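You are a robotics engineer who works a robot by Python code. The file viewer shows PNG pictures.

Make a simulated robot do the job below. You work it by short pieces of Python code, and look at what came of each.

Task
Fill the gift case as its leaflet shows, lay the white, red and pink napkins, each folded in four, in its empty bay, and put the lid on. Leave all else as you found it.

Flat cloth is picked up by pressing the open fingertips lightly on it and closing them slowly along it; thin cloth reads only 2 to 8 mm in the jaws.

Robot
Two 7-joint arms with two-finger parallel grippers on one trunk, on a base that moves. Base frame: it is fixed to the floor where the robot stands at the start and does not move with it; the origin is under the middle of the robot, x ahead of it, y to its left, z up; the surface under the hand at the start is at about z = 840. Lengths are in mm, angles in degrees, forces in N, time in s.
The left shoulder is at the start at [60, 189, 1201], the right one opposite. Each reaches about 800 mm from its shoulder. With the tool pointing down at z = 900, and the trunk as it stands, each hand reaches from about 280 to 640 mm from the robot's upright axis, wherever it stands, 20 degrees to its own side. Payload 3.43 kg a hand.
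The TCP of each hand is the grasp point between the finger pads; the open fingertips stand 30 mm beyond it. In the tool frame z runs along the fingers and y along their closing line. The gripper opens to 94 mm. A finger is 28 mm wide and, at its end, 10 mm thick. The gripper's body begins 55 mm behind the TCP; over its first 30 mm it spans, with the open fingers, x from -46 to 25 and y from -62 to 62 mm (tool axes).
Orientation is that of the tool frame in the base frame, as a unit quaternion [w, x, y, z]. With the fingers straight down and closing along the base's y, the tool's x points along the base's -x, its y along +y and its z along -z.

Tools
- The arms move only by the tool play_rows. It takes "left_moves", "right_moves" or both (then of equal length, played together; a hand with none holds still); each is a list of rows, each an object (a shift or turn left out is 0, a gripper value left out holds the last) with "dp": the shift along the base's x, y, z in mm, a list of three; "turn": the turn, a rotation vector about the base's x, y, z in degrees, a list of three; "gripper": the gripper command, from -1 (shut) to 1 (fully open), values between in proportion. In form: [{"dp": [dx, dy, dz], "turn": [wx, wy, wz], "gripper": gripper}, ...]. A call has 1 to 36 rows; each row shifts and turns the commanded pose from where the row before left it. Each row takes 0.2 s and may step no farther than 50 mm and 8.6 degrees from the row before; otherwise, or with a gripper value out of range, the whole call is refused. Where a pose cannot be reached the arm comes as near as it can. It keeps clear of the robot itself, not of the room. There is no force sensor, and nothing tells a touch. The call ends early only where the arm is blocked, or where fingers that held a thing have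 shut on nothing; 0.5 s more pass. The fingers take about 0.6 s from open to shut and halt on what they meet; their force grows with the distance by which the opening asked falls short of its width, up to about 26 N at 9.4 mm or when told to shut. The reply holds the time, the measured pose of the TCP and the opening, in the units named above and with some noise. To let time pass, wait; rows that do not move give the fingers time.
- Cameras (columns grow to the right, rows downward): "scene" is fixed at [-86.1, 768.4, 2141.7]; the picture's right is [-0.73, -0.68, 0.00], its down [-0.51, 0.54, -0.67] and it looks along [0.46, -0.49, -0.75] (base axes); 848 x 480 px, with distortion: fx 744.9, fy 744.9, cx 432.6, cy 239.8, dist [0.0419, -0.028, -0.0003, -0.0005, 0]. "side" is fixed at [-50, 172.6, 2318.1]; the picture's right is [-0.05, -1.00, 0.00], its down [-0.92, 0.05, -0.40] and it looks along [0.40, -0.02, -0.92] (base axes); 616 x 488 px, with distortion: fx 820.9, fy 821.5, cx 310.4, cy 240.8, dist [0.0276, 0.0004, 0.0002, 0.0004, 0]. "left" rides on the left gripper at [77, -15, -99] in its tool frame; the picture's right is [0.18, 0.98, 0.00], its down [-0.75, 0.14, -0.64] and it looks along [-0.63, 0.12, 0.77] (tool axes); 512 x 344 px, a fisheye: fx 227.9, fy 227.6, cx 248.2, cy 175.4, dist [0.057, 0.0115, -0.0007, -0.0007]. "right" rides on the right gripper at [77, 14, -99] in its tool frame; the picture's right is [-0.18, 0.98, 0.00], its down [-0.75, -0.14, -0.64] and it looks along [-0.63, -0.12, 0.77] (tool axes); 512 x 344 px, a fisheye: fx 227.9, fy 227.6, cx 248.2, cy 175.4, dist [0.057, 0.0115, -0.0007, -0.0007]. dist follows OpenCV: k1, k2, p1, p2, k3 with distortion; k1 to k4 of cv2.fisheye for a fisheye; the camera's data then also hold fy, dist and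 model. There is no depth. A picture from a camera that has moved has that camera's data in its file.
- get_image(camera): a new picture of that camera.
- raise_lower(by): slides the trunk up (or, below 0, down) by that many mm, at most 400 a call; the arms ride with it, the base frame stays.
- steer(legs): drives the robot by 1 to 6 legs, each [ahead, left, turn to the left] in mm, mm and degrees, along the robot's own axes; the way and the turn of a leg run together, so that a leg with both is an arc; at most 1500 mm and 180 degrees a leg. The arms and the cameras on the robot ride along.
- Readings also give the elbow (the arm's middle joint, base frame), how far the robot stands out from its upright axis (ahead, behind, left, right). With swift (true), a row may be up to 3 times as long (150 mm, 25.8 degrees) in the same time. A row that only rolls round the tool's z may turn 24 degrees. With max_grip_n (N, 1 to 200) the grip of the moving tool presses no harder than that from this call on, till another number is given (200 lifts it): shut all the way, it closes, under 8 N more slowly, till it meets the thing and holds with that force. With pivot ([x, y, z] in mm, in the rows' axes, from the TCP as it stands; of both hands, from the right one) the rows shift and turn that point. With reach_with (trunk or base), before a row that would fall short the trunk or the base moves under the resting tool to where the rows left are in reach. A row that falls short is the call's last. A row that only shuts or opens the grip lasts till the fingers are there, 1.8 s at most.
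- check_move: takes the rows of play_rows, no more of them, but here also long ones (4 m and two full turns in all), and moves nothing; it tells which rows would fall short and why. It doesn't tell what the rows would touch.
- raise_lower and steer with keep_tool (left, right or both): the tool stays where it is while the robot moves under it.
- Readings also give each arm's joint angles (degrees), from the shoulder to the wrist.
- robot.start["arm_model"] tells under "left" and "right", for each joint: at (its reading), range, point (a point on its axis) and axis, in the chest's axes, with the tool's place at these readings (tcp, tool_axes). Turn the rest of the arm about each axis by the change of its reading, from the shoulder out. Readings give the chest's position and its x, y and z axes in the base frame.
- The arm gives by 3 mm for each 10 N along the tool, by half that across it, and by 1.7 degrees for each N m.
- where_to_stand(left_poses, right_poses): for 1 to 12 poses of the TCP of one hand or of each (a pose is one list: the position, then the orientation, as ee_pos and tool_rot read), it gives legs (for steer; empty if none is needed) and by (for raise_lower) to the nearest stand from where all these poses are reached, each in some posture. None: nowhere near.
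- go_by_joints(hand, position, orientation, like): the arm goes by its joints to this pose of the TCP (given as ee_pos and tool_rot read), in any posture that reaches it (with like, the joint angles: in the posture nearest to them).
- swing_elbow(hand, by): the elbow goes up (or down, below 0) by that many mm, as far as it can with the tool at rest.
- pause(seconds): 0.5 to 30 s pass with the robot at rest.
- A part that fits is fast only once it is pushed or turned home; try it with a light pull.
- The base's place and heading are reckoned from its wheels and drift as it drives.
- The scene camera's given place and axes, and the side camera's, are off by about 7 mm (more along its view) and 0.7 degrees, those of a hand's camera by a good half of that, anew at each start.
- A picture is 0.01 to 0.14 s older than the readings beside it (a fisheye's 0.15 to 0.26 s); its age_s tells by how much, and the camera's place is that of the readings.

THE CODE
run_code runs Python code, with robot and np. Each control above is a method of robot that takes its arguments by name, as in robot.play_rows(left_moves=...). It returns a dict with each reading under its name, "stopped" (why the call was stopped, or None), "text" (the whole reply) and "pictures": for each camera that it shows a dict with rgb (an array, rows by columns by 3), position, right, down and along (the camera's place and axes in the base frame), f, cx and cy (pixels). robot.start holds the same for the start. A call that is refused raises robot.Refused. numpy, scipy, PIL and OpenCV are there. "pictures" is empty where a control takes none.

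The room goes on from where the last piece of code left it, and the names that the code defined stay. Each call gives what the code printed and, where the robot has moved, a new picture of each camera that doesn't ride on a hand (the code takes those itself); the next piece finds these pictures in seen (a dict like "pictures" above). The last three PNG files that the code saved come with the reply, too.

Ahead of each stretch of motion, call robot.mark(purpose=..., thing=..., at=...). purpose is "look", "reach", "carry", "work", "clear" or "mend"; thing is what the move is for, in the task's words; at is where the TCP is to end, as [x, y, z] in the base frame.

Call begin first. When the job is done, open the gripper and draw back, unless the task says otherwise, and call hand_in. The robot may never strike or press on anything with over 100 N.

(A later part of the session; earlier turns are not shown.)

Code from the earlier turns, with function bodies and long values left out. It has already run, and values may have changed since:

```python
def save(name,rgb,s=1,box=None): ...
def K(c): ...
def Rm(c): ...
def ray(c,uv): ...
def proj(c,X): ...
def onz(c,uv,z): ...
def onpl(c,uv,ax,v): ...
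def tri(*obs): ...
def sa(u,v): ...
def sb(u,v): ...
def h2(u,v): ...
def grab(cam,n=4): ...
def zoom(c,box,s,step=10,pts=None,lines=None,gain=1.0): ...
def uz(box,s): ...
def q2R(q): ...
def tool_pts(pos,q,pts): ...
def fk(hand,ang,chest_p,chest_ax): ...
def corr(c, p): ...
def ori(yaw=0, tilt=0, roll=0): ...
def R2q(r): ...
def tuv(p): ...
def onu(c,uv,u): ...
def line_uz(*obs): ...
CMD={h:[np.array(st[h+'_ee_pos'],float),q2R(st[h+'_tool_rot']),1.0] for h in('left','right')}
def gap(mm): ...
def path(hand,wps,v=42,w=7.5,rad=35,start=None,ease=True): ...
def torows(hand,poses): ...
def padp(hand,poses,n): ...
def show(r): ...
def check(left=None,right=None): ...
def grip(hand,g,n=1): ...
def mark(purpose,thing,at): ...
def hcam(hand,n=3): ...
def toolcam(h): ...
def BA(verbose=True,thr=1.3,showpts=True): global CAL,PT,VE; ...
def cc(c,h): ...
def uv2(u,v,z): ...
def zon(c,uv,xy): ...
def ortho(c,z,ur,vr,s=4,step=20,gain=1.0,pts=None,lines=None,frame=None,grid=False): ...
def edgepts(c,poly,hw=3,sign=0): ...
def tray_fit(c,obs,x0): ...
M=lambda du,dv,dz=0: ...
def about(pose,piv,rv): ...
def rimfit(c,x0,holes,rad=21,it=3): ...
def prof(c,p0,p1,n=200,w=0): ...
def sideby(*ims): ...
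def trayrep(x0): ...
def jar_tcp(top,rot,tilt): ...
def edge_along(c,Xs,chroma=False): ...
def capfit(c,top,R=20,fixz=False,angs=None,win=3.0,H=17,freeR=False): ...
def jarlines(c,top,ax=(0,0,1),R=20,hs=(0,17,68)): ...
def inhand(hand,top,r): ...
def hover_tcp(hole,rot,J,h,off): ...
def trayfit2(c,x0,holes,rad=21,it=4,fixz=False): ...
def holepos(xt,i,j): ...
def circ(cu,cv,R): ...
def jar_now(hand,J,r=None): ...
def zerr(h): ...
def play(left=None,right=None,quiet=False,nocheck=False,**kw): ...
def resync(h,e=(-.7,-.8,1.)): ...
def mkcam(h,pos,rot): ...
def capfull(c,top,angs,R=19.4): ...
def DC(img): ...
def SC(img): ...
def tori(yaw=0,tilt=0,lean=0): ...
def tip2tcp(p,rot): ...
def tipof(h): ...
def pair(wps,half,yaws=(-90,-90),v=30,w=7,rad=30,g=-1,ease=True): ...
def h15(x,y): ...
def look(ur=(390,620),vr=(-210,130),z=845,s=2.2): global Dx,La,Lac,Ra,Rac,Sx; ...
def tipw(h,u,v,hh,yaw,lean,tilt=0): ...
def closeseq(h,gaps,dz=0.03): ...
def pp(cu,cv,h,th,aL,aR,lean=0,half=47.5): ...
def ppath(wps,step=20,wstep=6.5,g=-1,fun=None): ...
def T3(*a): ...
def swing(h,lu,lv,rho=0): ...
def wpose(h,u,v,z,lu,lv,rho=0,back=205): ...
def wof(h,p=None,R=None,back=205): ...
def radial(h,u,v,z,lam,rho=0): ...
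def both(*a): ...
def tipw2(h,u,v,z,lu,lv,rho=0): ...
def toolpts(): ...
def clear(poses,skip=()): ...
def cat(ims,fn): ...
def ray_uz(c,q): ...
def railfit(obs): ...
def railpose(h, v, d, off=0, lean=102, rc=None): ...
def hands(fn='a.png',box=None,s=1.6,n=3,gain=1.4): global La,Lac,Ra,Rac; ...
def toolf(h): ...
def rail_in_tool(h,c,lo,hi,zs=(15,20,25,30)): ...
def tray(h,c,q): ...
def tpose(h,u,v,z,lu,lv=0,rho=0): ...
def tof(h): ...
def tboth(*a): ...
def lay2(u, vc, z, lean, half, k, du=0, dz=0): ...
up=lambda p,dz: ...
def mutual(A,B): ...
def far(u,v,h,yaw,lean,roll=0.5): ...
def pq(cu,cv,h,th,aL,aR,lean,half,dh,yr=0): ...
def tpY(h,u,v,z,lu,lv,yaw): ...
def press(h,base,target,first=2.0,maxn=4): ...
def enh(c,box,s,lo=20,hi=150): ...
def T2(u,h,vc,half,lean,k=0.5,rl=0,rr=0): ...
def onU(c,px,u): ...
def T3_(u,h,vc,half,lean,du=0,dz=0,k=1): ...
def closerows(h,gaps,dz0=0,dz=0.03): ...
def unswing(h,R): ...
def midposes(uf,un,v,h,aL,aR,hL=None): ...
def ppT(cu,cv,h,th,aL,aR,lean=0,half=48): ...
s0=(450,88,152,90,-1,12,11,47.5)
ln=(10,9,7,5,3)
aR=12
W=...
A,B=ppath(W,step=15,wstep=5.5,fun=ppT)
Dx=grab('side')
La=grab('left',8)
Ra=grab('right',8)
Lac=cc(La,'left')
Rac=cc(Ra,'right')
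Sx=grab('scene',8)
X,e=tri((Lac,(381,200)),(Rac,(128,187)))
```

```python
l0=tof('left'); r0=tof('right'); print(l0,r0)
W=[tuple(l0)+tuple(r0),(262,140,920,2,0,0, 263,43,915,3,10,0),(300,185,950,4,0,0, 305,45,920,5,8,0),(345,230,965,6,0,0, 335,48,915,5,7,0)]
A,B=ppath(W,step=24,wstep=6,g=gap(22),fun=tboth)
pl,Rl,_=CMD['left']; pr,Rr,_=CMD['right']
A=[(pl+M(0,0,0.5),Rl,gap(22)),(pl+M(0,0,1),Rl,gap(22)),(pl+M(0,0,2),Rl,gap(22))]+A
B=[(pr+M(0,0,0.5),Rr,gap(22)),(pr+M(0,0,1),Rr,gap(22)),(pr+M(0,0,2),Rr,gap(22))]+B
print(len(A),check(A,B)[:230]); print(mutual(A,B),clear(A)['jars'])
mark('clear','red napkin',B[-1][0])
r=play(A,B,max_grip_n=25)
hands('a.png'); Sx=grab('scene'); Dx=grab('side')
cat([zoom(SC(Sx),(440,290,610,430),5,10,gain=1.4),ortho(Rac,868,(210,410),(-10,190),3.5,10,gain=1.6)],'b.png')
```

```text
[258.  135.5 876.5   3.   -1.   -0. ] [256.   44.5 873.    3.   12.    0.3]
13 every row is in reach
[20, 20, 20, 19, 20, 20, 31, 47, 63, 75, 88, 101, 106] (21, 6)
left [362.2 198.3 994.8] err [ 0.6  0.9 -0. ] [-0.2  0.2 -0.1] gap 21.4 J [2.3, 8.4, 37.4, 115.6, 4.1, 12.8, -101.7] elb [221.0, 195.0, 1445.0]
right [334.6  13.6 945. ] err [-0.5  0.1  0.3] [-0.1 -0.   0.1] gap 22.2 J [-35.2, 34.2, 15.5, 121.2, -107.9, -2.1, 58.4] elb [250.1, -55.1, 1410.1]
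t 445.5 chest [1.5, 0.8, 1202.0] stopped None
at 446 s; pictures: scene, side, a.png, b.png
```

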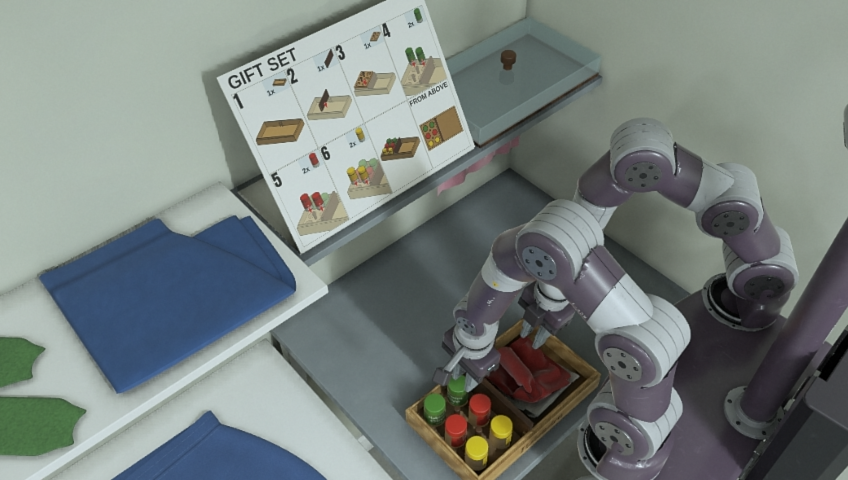

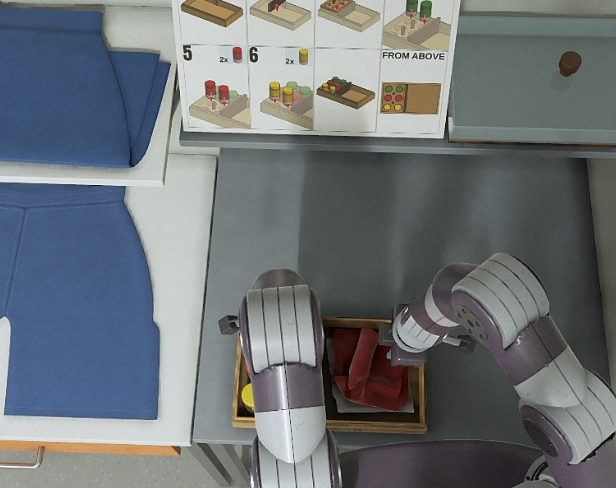

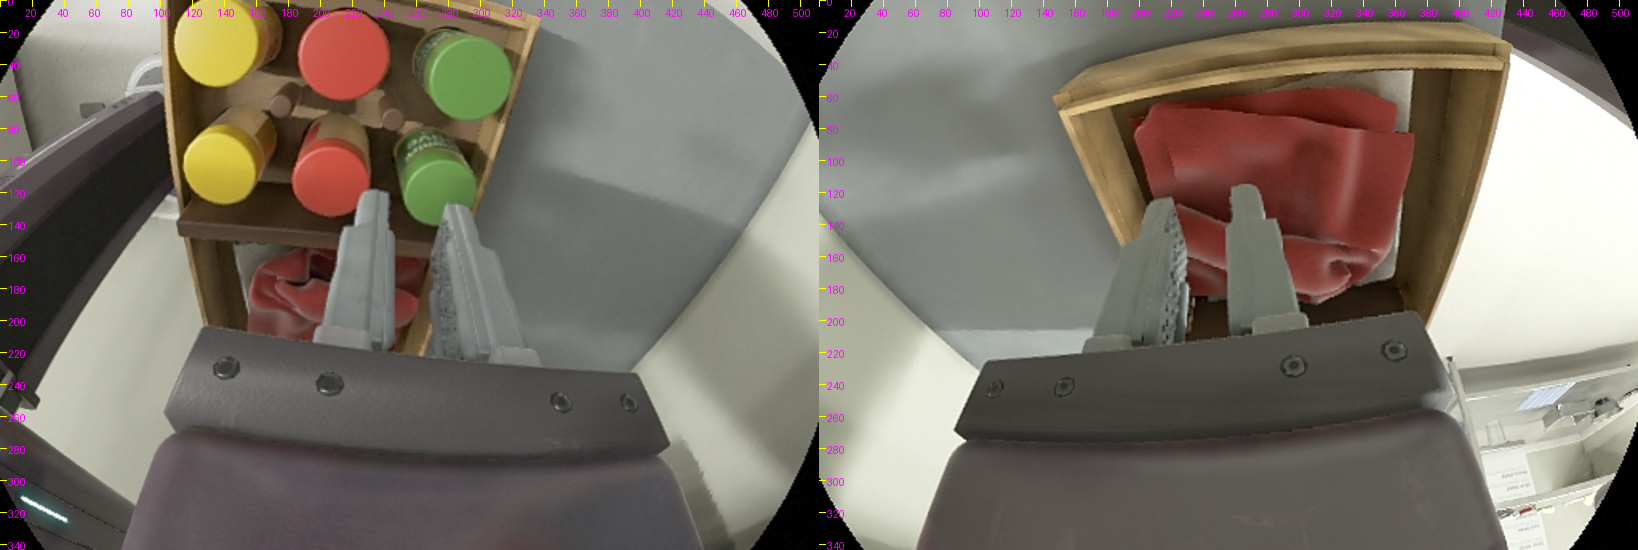

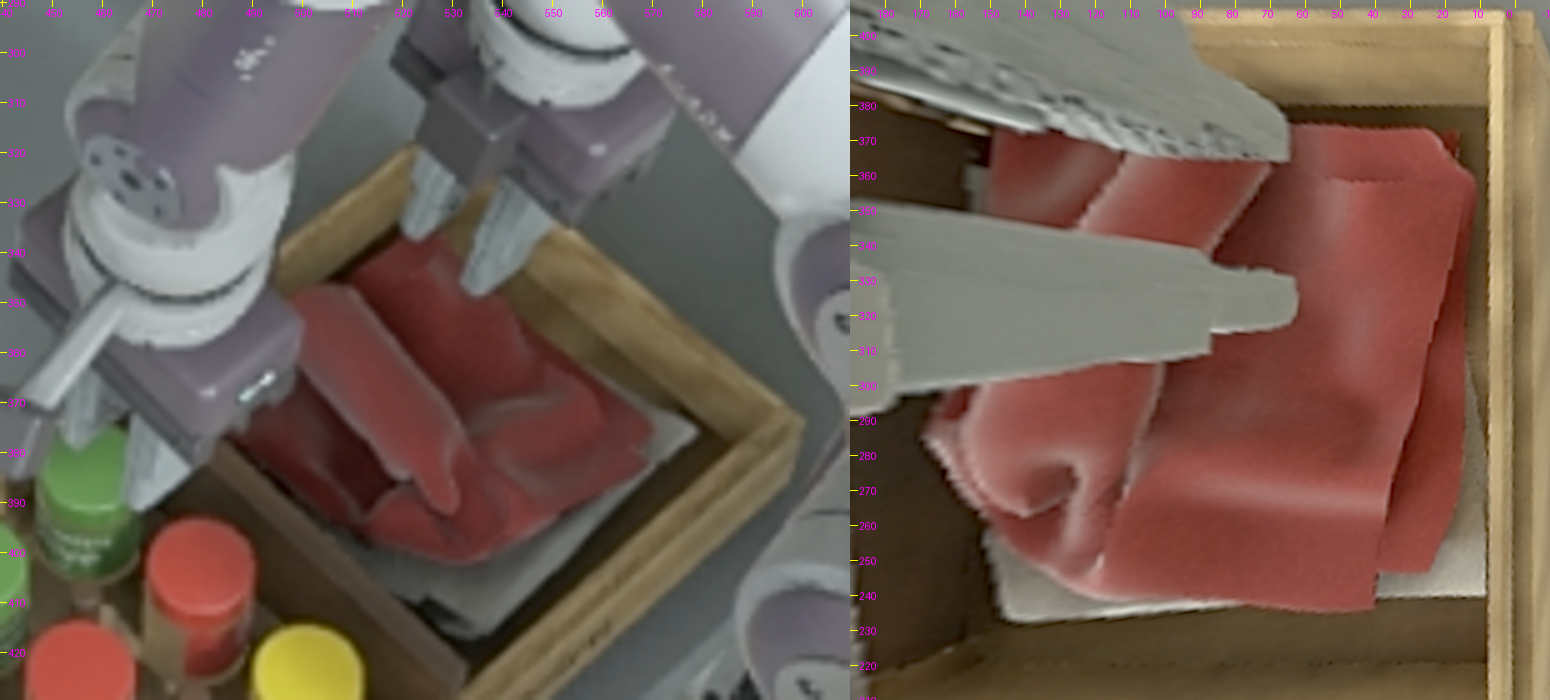

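```python
Dx=grab('side',8); Sx=grab('scene',8); La=grab('left',8); Lac=cc(La,'left')
cat([enh(DC(Dx),(320,320,425,425),7,10,130),enh(Lac,(140,140,280,220),6,10,190)],'a.png')
for z in (870,880,890):
    print(z,[np.round(tuv(onz(c,px,z))[:2]).tolist() for c,px in ((SC(Sx),(531,392)),(Lac,(171,175)),(SC(Sx),(499,350)),(Lac,(261,185)),(SC(Sx),(510,347)),(Rac,(222,127)))])
```

```text
870 [[277.0, 114.0], [272.0, 113.0], [387.0, 91.0], [390.0, 107.0], [377.0, 69.0], [363.0, 68.0]]
880 [[274.0, 119.0], [274.0, 122.0], [382.0, 96.0], [387.0, 116.0], [373.0, 75.0], [359.0, 61.0]]
890 [[270.0, 124.0], [276.0, 131.0], [378.0, 102.0], [383.0, 125.0], [368.0, 80.0], [356.0, 54.0]]
at 446 s; pictures: a.png
```

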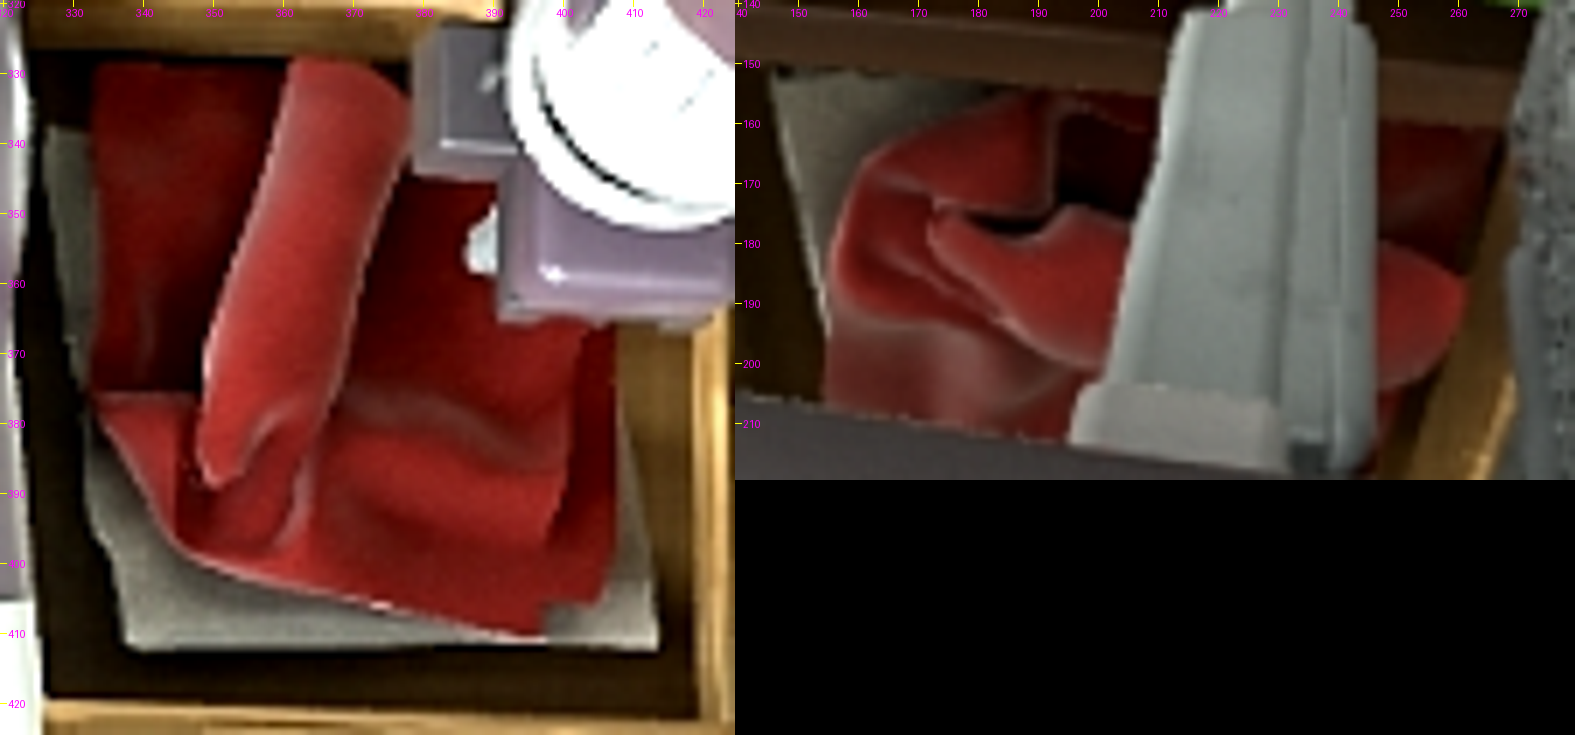

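```python
Ra=grab('right',8); Rac=cc(Ra,'right')
cat([enh(Rac,(185,45,385,200),6,10,190)],'a.png')
for nm,obs in dict(bandFR=[(DC(Dx),(377.5,335)),(Rac,(222,127)),(SC(Sx),(511,348))],
   bandtip=[(DC(Dx),(350,389)),(Lac,(171.5,176)),(SC(Sx),(531,392)),(Rac,(331,172))],
   nearR=[(DC(Dx),(396.5,410)),(Rac,(371.5,83)),(SC(Sx),(567,384))],
   nearR2=[(DC(Dx),(405,405.5)),(Rac,(360.5,63)),(SC(Sx),(570,376))]).items():
    X,e=tri(*obs); print(nm,np.round(tuv(X),1),np.round(e,1))
```

```text
bandFR [371.2  71.4 869.2] [5.4 7.6 3. ]
bandtip [271.9 122.2 883.9] [0.5 3.4 0.8 3.7]
nearR [240.4  42.4 867. ] [2.7 4.8 5.3]
nearR2 [249.3  25.8 866. ] [1.3 3.6 3.3]
at 446 s; pictures: a.png
```

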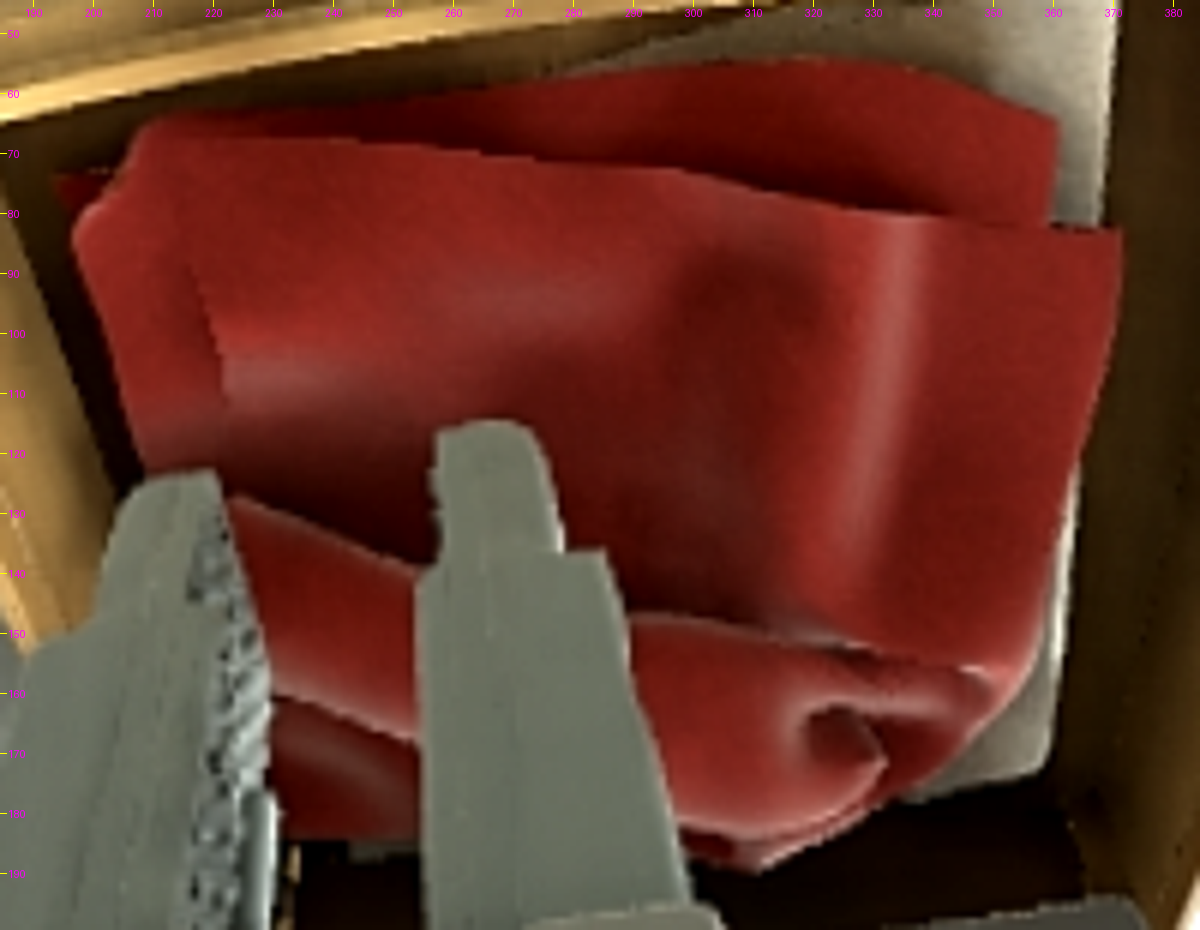

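```python
l0=tof('left'); r0=tof('right')
W=[tuple(l0)+tuple(r0),(360,250,990,8,0,0, 336,50,880,4,1,0),(370,262,1005,9,0,0, 336,56,868.5,3,0,0),(380,275,1020,10,0,0, 334,100,868,3,0,0),(385,280,1025,10,0,0, 332,142,868,3,0,0)]
A,B=ppath(W,step=12,wstep=5,g=gap(40),fun=tboth); A=[(a[0],a[1],gap(32)) for a in A]
print(len(A),check(A,B)[:230]); print(mutual(A,B),clear(B)['jars'],clear(A))
```

```text
15 every row is in reach
[107, 109, 109, 110, 112, 113, 112, 105, 96, 86, 77, 67, 58, 49, 45] (22, 14) {'shelf': (139, 14), 'leaflet': (146, 14), 'wshelf': (104, 13), 'wall': (525, 0), 'case': (72, 0), 'jars': (49, 0), 'table': (125, 0)}
at 446 s; pictures: scene, side
```

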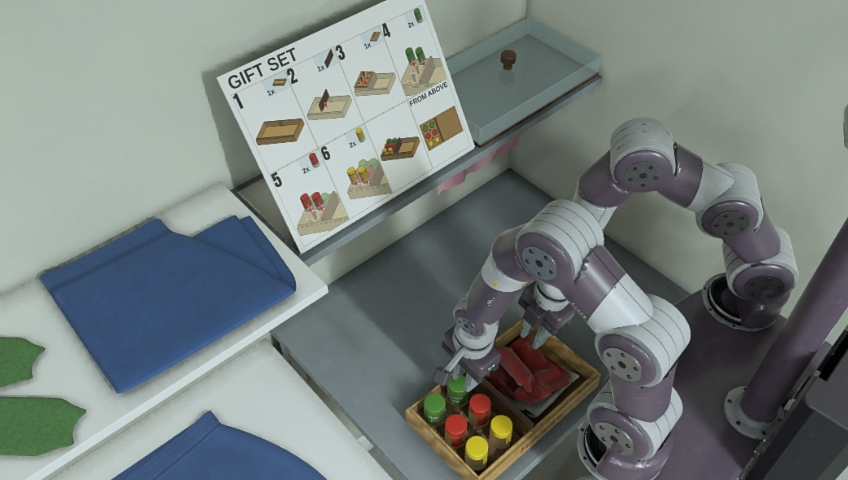

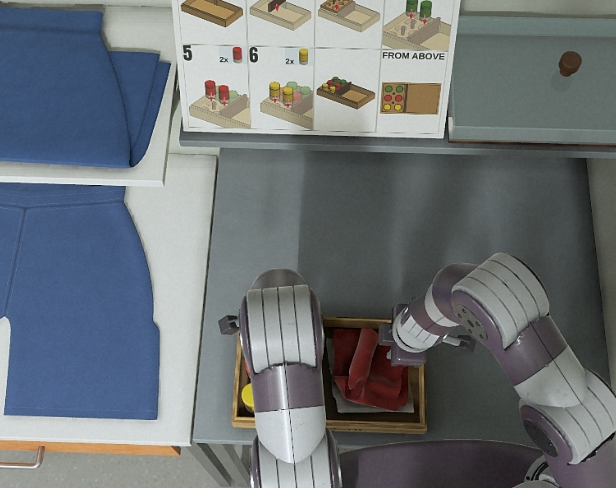

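```python
W=[tuple(l0)+tuple(r0),(360,250,990,8,0,0, 336,49,880,4,1,0),(370,262,1005,9,0,0, 336,55,868.5,3,0,0),(380,275,1020,10,0,0, 334,104,868,3,0,0)]
A,B=ppath(W,step=12,wstep=5,g=gap(40),fun=tboth); A=[(a[0],a[1],gap(32)) for a in A]
mark('work','red napkin, smoothing its edge',B[-1][0])
r=play(A,B,max_grip_n=25)
hands('a.png'); Sx=grab('scene'); Dx=grab('side')
cat([zoom(SC(Sx),(440,290,610,430),5,10,gain=1.4),ortho(Rac,868,(210,410),(-10,190),3.5,10,gain=1.6)],'b.png')
```

```text
left [ 399.   239.3 1049.1] err [ 0.4  0.1 -0.4] [-0.1  0.2  0.1] gap 31.5 J [9.8, 3.8, 34.1, 110.4, 6.7, 22.3, -111.1] elb [193.1, 211.8, 1464.1]
right [340.2  72.8 898.8] err [-0.4 -0.   0.8] [ 0.1 -0.   0.1] gap 40.3 J [-44.3, 59.5, -10.3, 117.8, -11.7, 11.3, -29.2] elb [259.9, 6.0, 1360.0]
t 449.5 chest [1.6, 1.3, 1201.6] stopped None
at 450 s; pictures: scene, side, a.png, b.png
```

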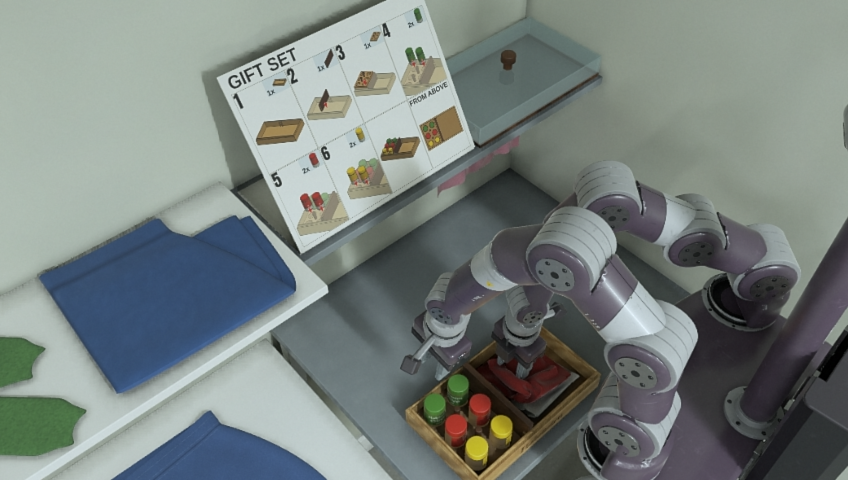

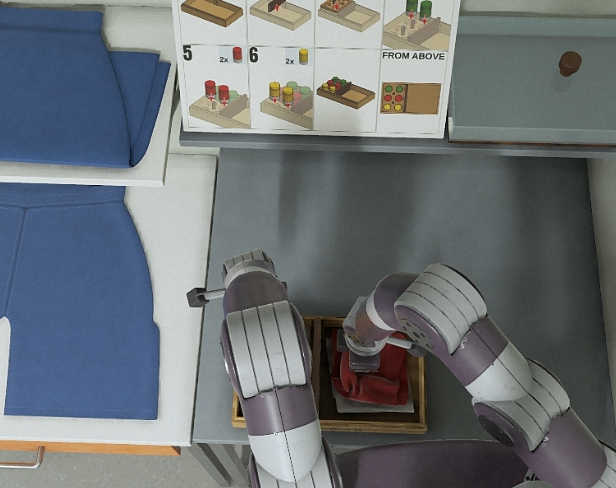

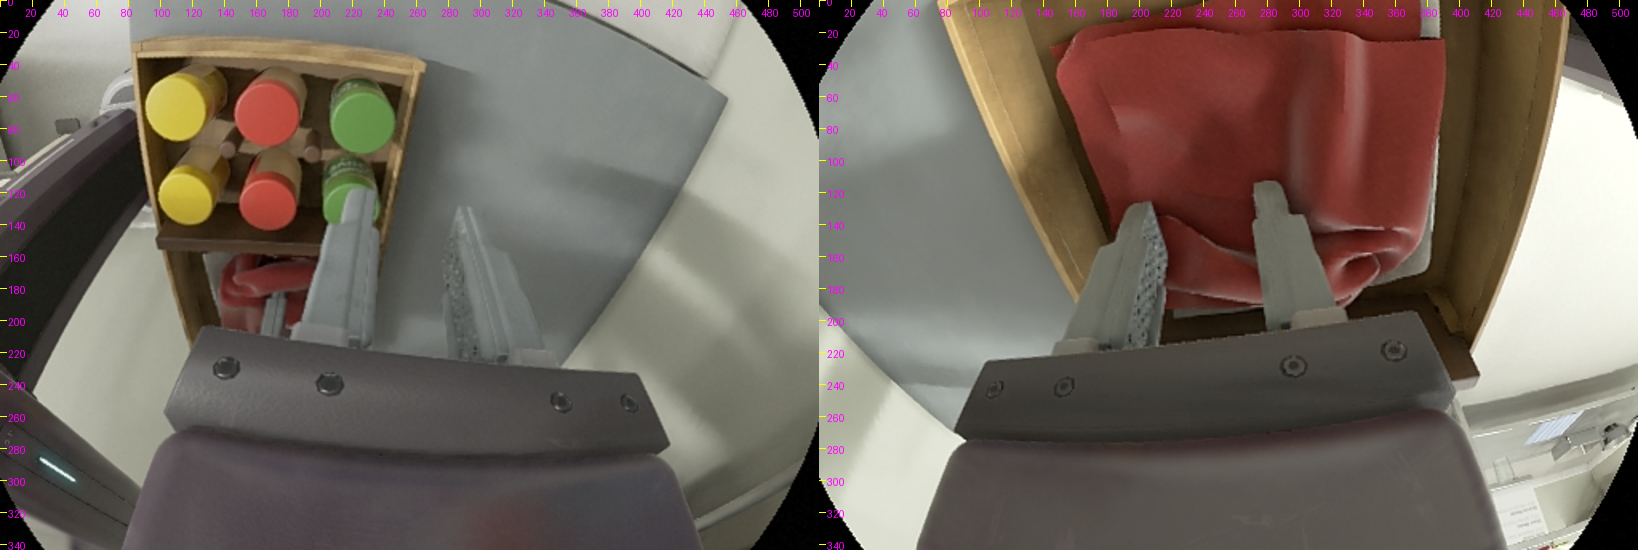

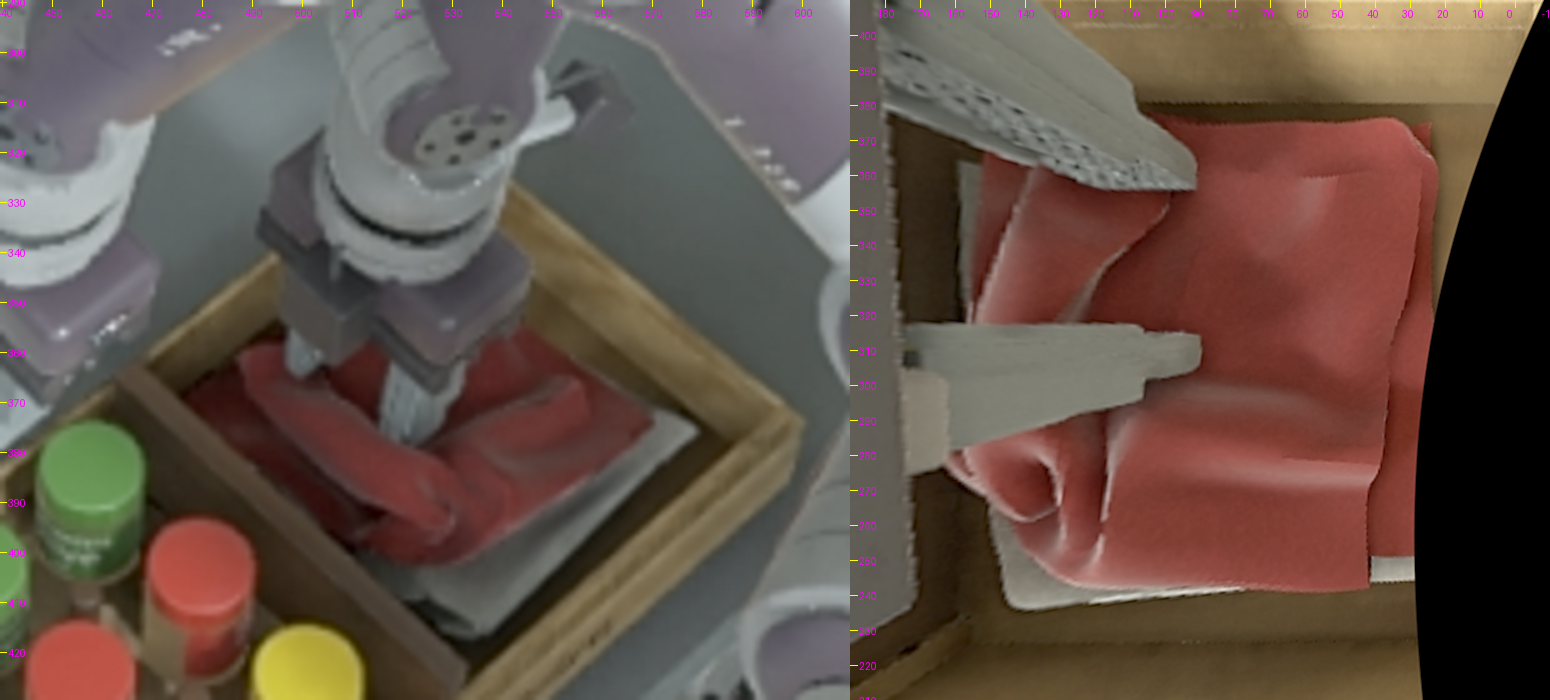

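```python
l0=tof('left'); r0=tof('right')
W=[tuple(l0)+tuple(r0),(385,282,1026,10,0,0, 333,146,867,3,0,0)]
A,B=ppath(W,step=10,wstep=5,g=gap(40),fun=tboth); A=[(a[0],a[1],gap(32)) for a in A]
print(check(A,B),mutual(A,B))
mark('work','red napkin, smoothing its edge',B[-1][0])
r=play(A,B,max_grip_n=25)
hands('a.png'); Sx=grab('scene'); Dx=grab('side')
cat([zoom(SC(Sx),(440,290,610,430),5,10,gain=1.4),ortho(Rac,868,(210,410),(-10,190),3.5,10,gain=1.6)],'b.png')
```

```text
every row is in reach [77, 70, 62, 54, 46, 44]
left [ 404.1  245.9 1055.4] err [-0.1  0.2 -0.1] [-0.1  0.2  0.1] gap 31.5 J [10.8, 4.2, 33.2, 109.2, 6.6, 24.1, -111.9] elb [193.0, 214.0, 1465.1]
right [343.4 114.4 897.1] err [-0.1 -0.4  0.1] [ 0.1 -0.   0.1] gap 40.3 J [-48.2, 62.7, -11.7, 110.1, -8.2, 17.2, -28.9] elb [251.0, 25.0, 1347.1]
t 451.2 chest [1.6, 1.5, 1201.4] stopped None
at 451 s; pictures: scene, side, a.png, b.png
```

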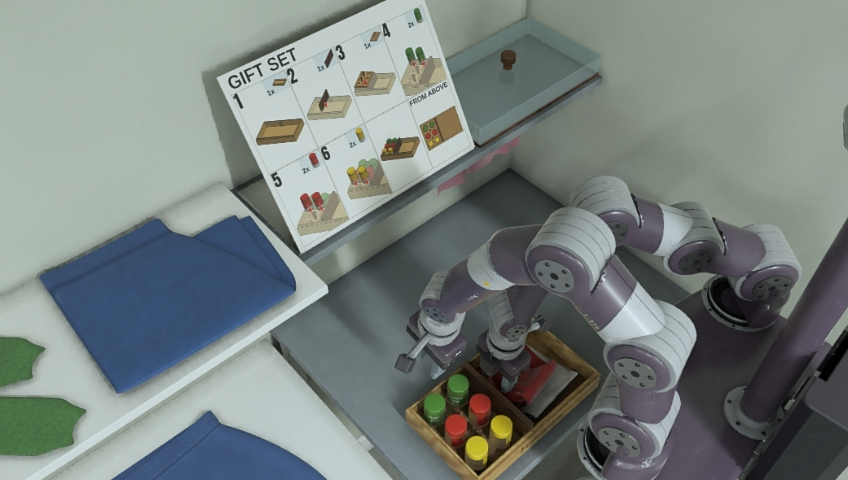

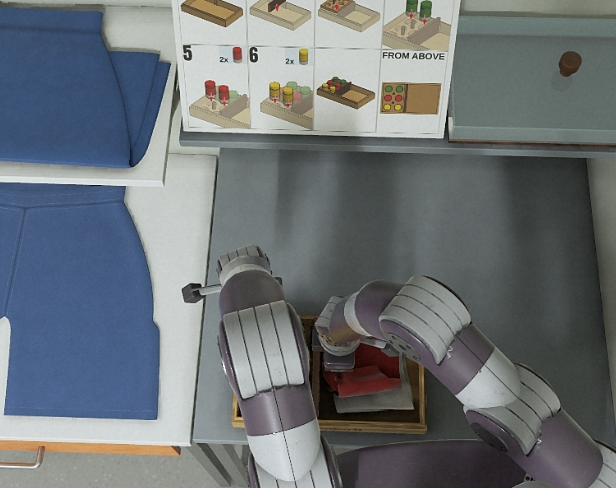

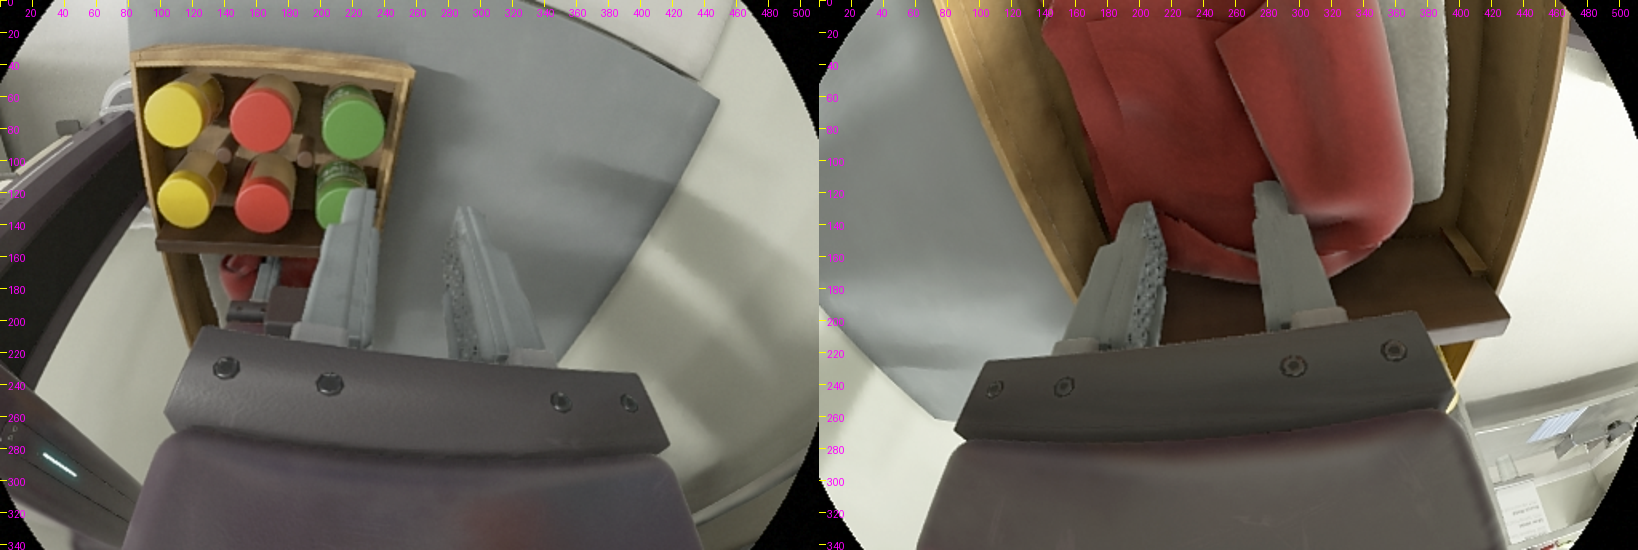

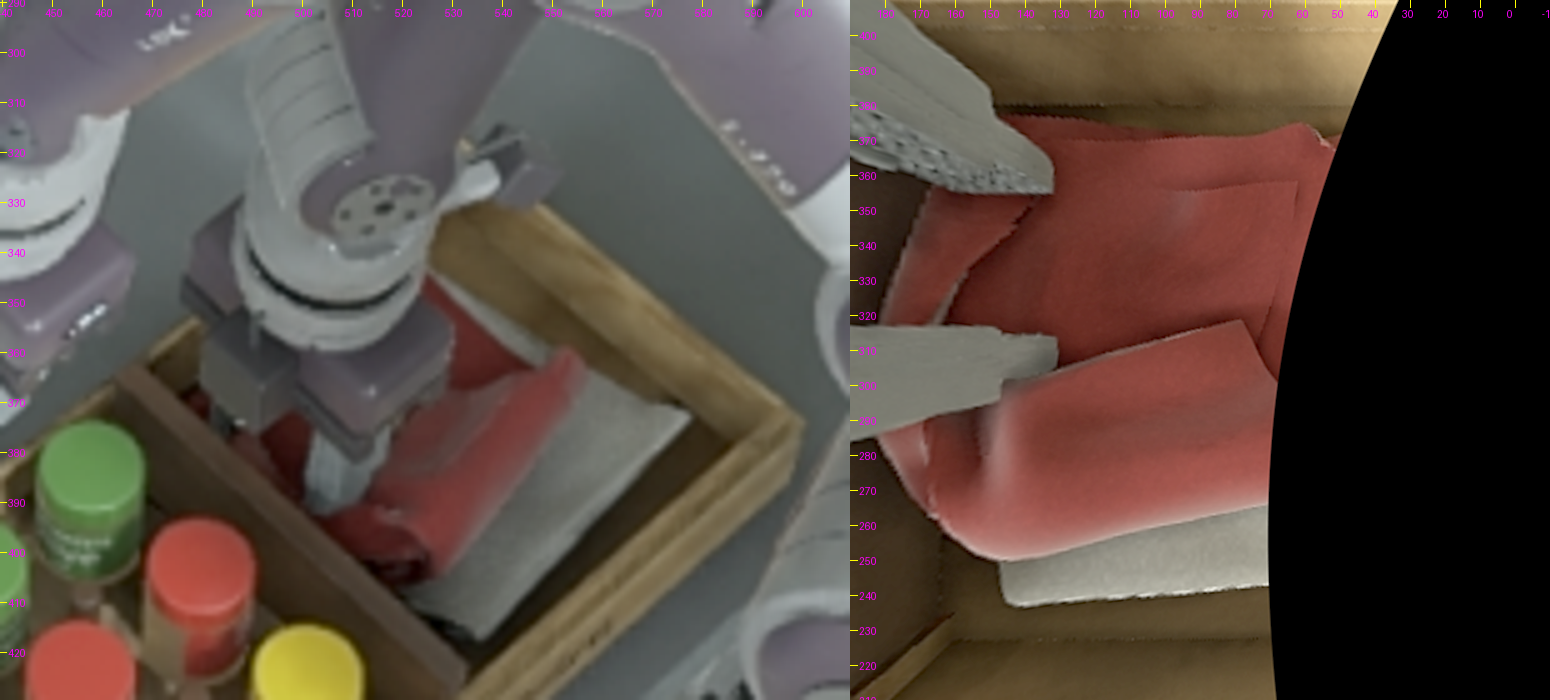

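```python
r0=tof('right')
W=[tuple(tof('left'))+tuple(r0),tuple(tof('left'))+(333,143,895,3,0,0),tuple(tof('left'))+(328,100,945,3,1,0)]
A,B=ppath(W,step=18,wstep=5,g=gap(40),fun=tboth)
print(check(None,B),mutual(A,B))
mark('clear','red napkin',B[-1][0])
r=play(None,B,max_grip_n=25)
hands('a.png'); Sx=grab('scene',8); Dx=grab('side',8)
cat([enh(SC(Sx),(460,310,610,430),6,10,140),ortho(Rac,868,(210,410),(-10,190),3.5,10,gain=1.6)],'b.png')
```

```text
every row is in reach [45, 46, 50, 58, 71, 85, 91]
left [ 404.3  246.1 1055.5] err [ 0.1  0.4 -0. ] [-0.1  0.2  0.1] gap 31.5 J [10.9, 4.3, 33.2, 109.1, 6.7, 24.1, -112.0] elb [192.9, 215.1, 1464.9]
right [333.5  68.2 975.1] err [-0.7 -0.7  0.1] [ 0.  -0.1  0.1] gap 40.3 J [-44.2, 46.4, -11.2, 123.9, -5.5, 18.2, -35.5] elb [227.9, -24.9, 1421.1]
t 453.1 chest [1.5, 1.3, 1201.4] stopped None
at 453 s; pictures: scene, side, a.png, b.png
```

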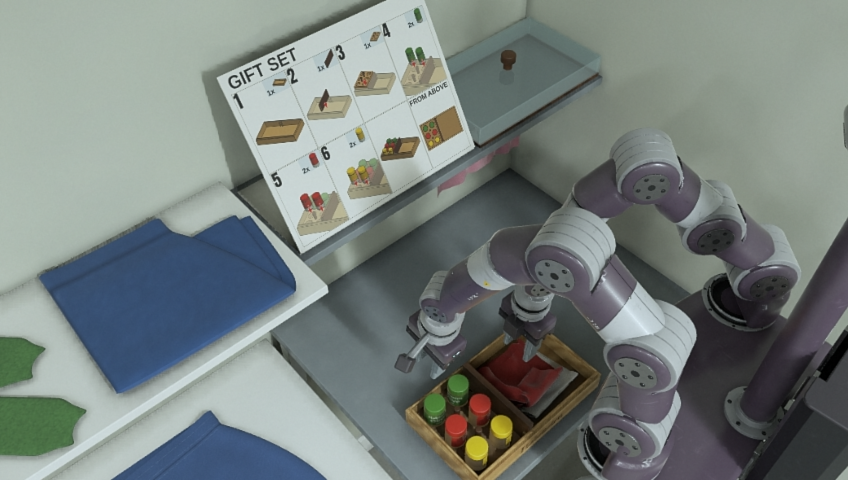

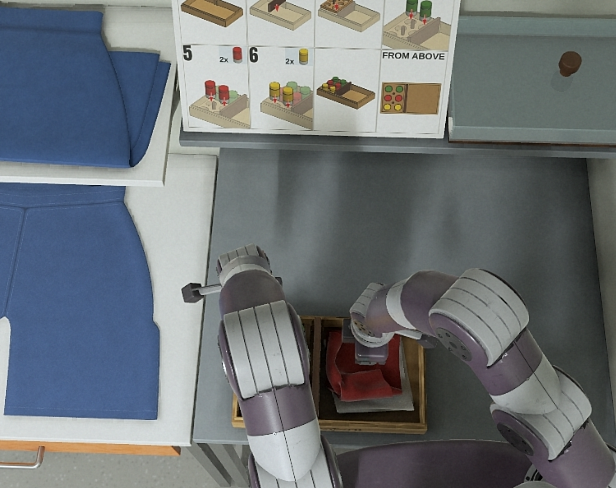

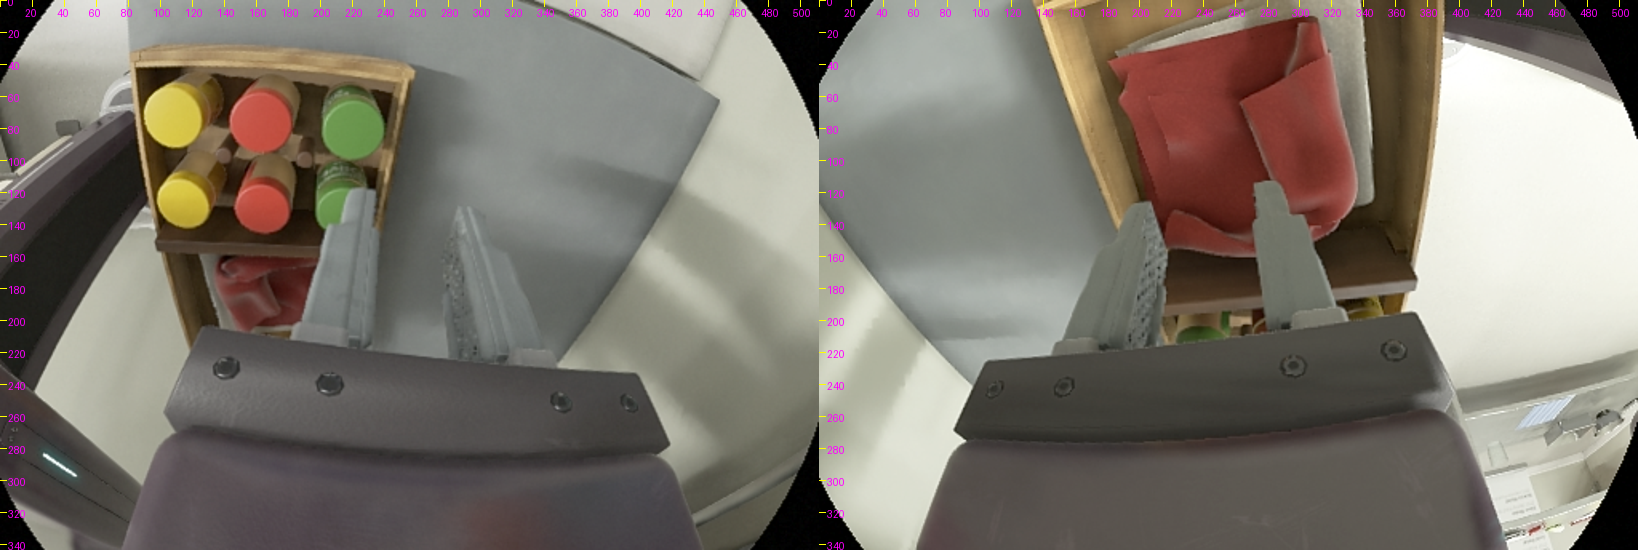

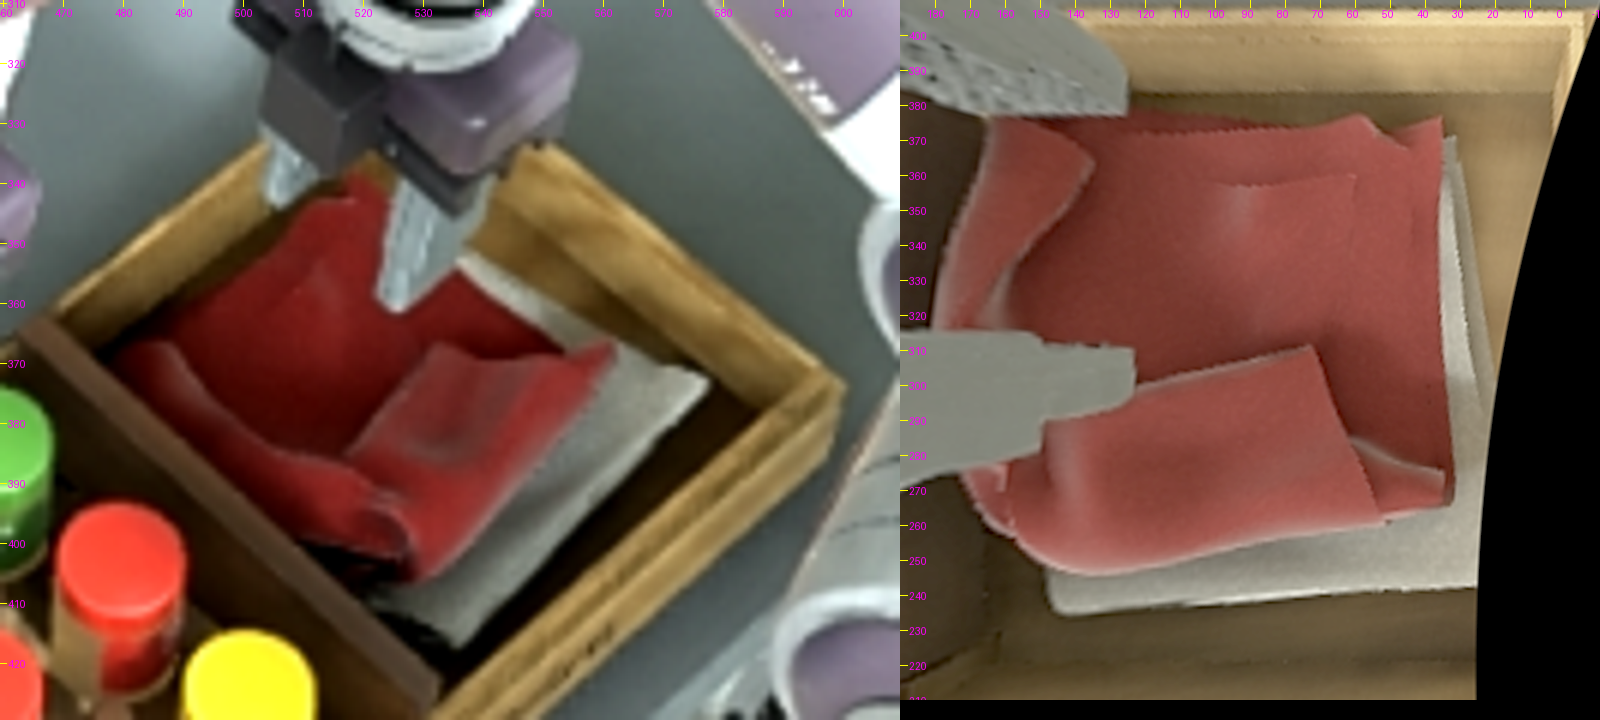

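```python
r0=tof('right'); L_=tuple(tof('left'))
W=[L_+tuple(r0),L_+(323,106,900,-2,0,0),L_+(321,108,870,-4,0,0),L_+(321,108,857,-4,0,0)]
A,B=ppath(W,step=15,wstep=5,g=gap(3),fun=tboth)
print(check(None,B),mutual(A,B))
mark('mend','red napkin, flipped edge',B[-1][0])
r=play(None,B,max_grip_n=25)
if zerr('right')<0.7: press('right',0.1,0.7,1.6,3)
hands('a.png'); Sx=grab('scene',4)
cat([enh(SC(Sx),(460,310,610,430),6,10,140),ortho(Rac,864,(210,410),(-10,190),3.5,10,gain=1.6)],'b.png')
```

```text
every row is in reach [90, 88, 86, 84, 83, 82, 84, 85]
left [ 404.3  246.1 1055.5] err [ 0.1  0.4 -0. ] [-0.1  0.2  0.1] gap 31.5 J [10.9, 4.2, 33.2, 109.2, 6.7, 24.1, -112.0] elb [193.1, 213.9, 1464.8]
right [332.   77.7 887.2] err [0.3 0.  0.3] [-0.1  0.1  0.1] gap 2.7 J [-42.8, 61.1, -7.8, 112.1, 10.2, 17.6, -51.8] elb [271.1, 6.0, 1346.0]
t 455.1 chest [1.7, 1.5, 1201.4] stopped None
right cmd 885.3 rep 886.1 over 0.67
at 456 s; pictures: scene, side, a.png, b.png
```

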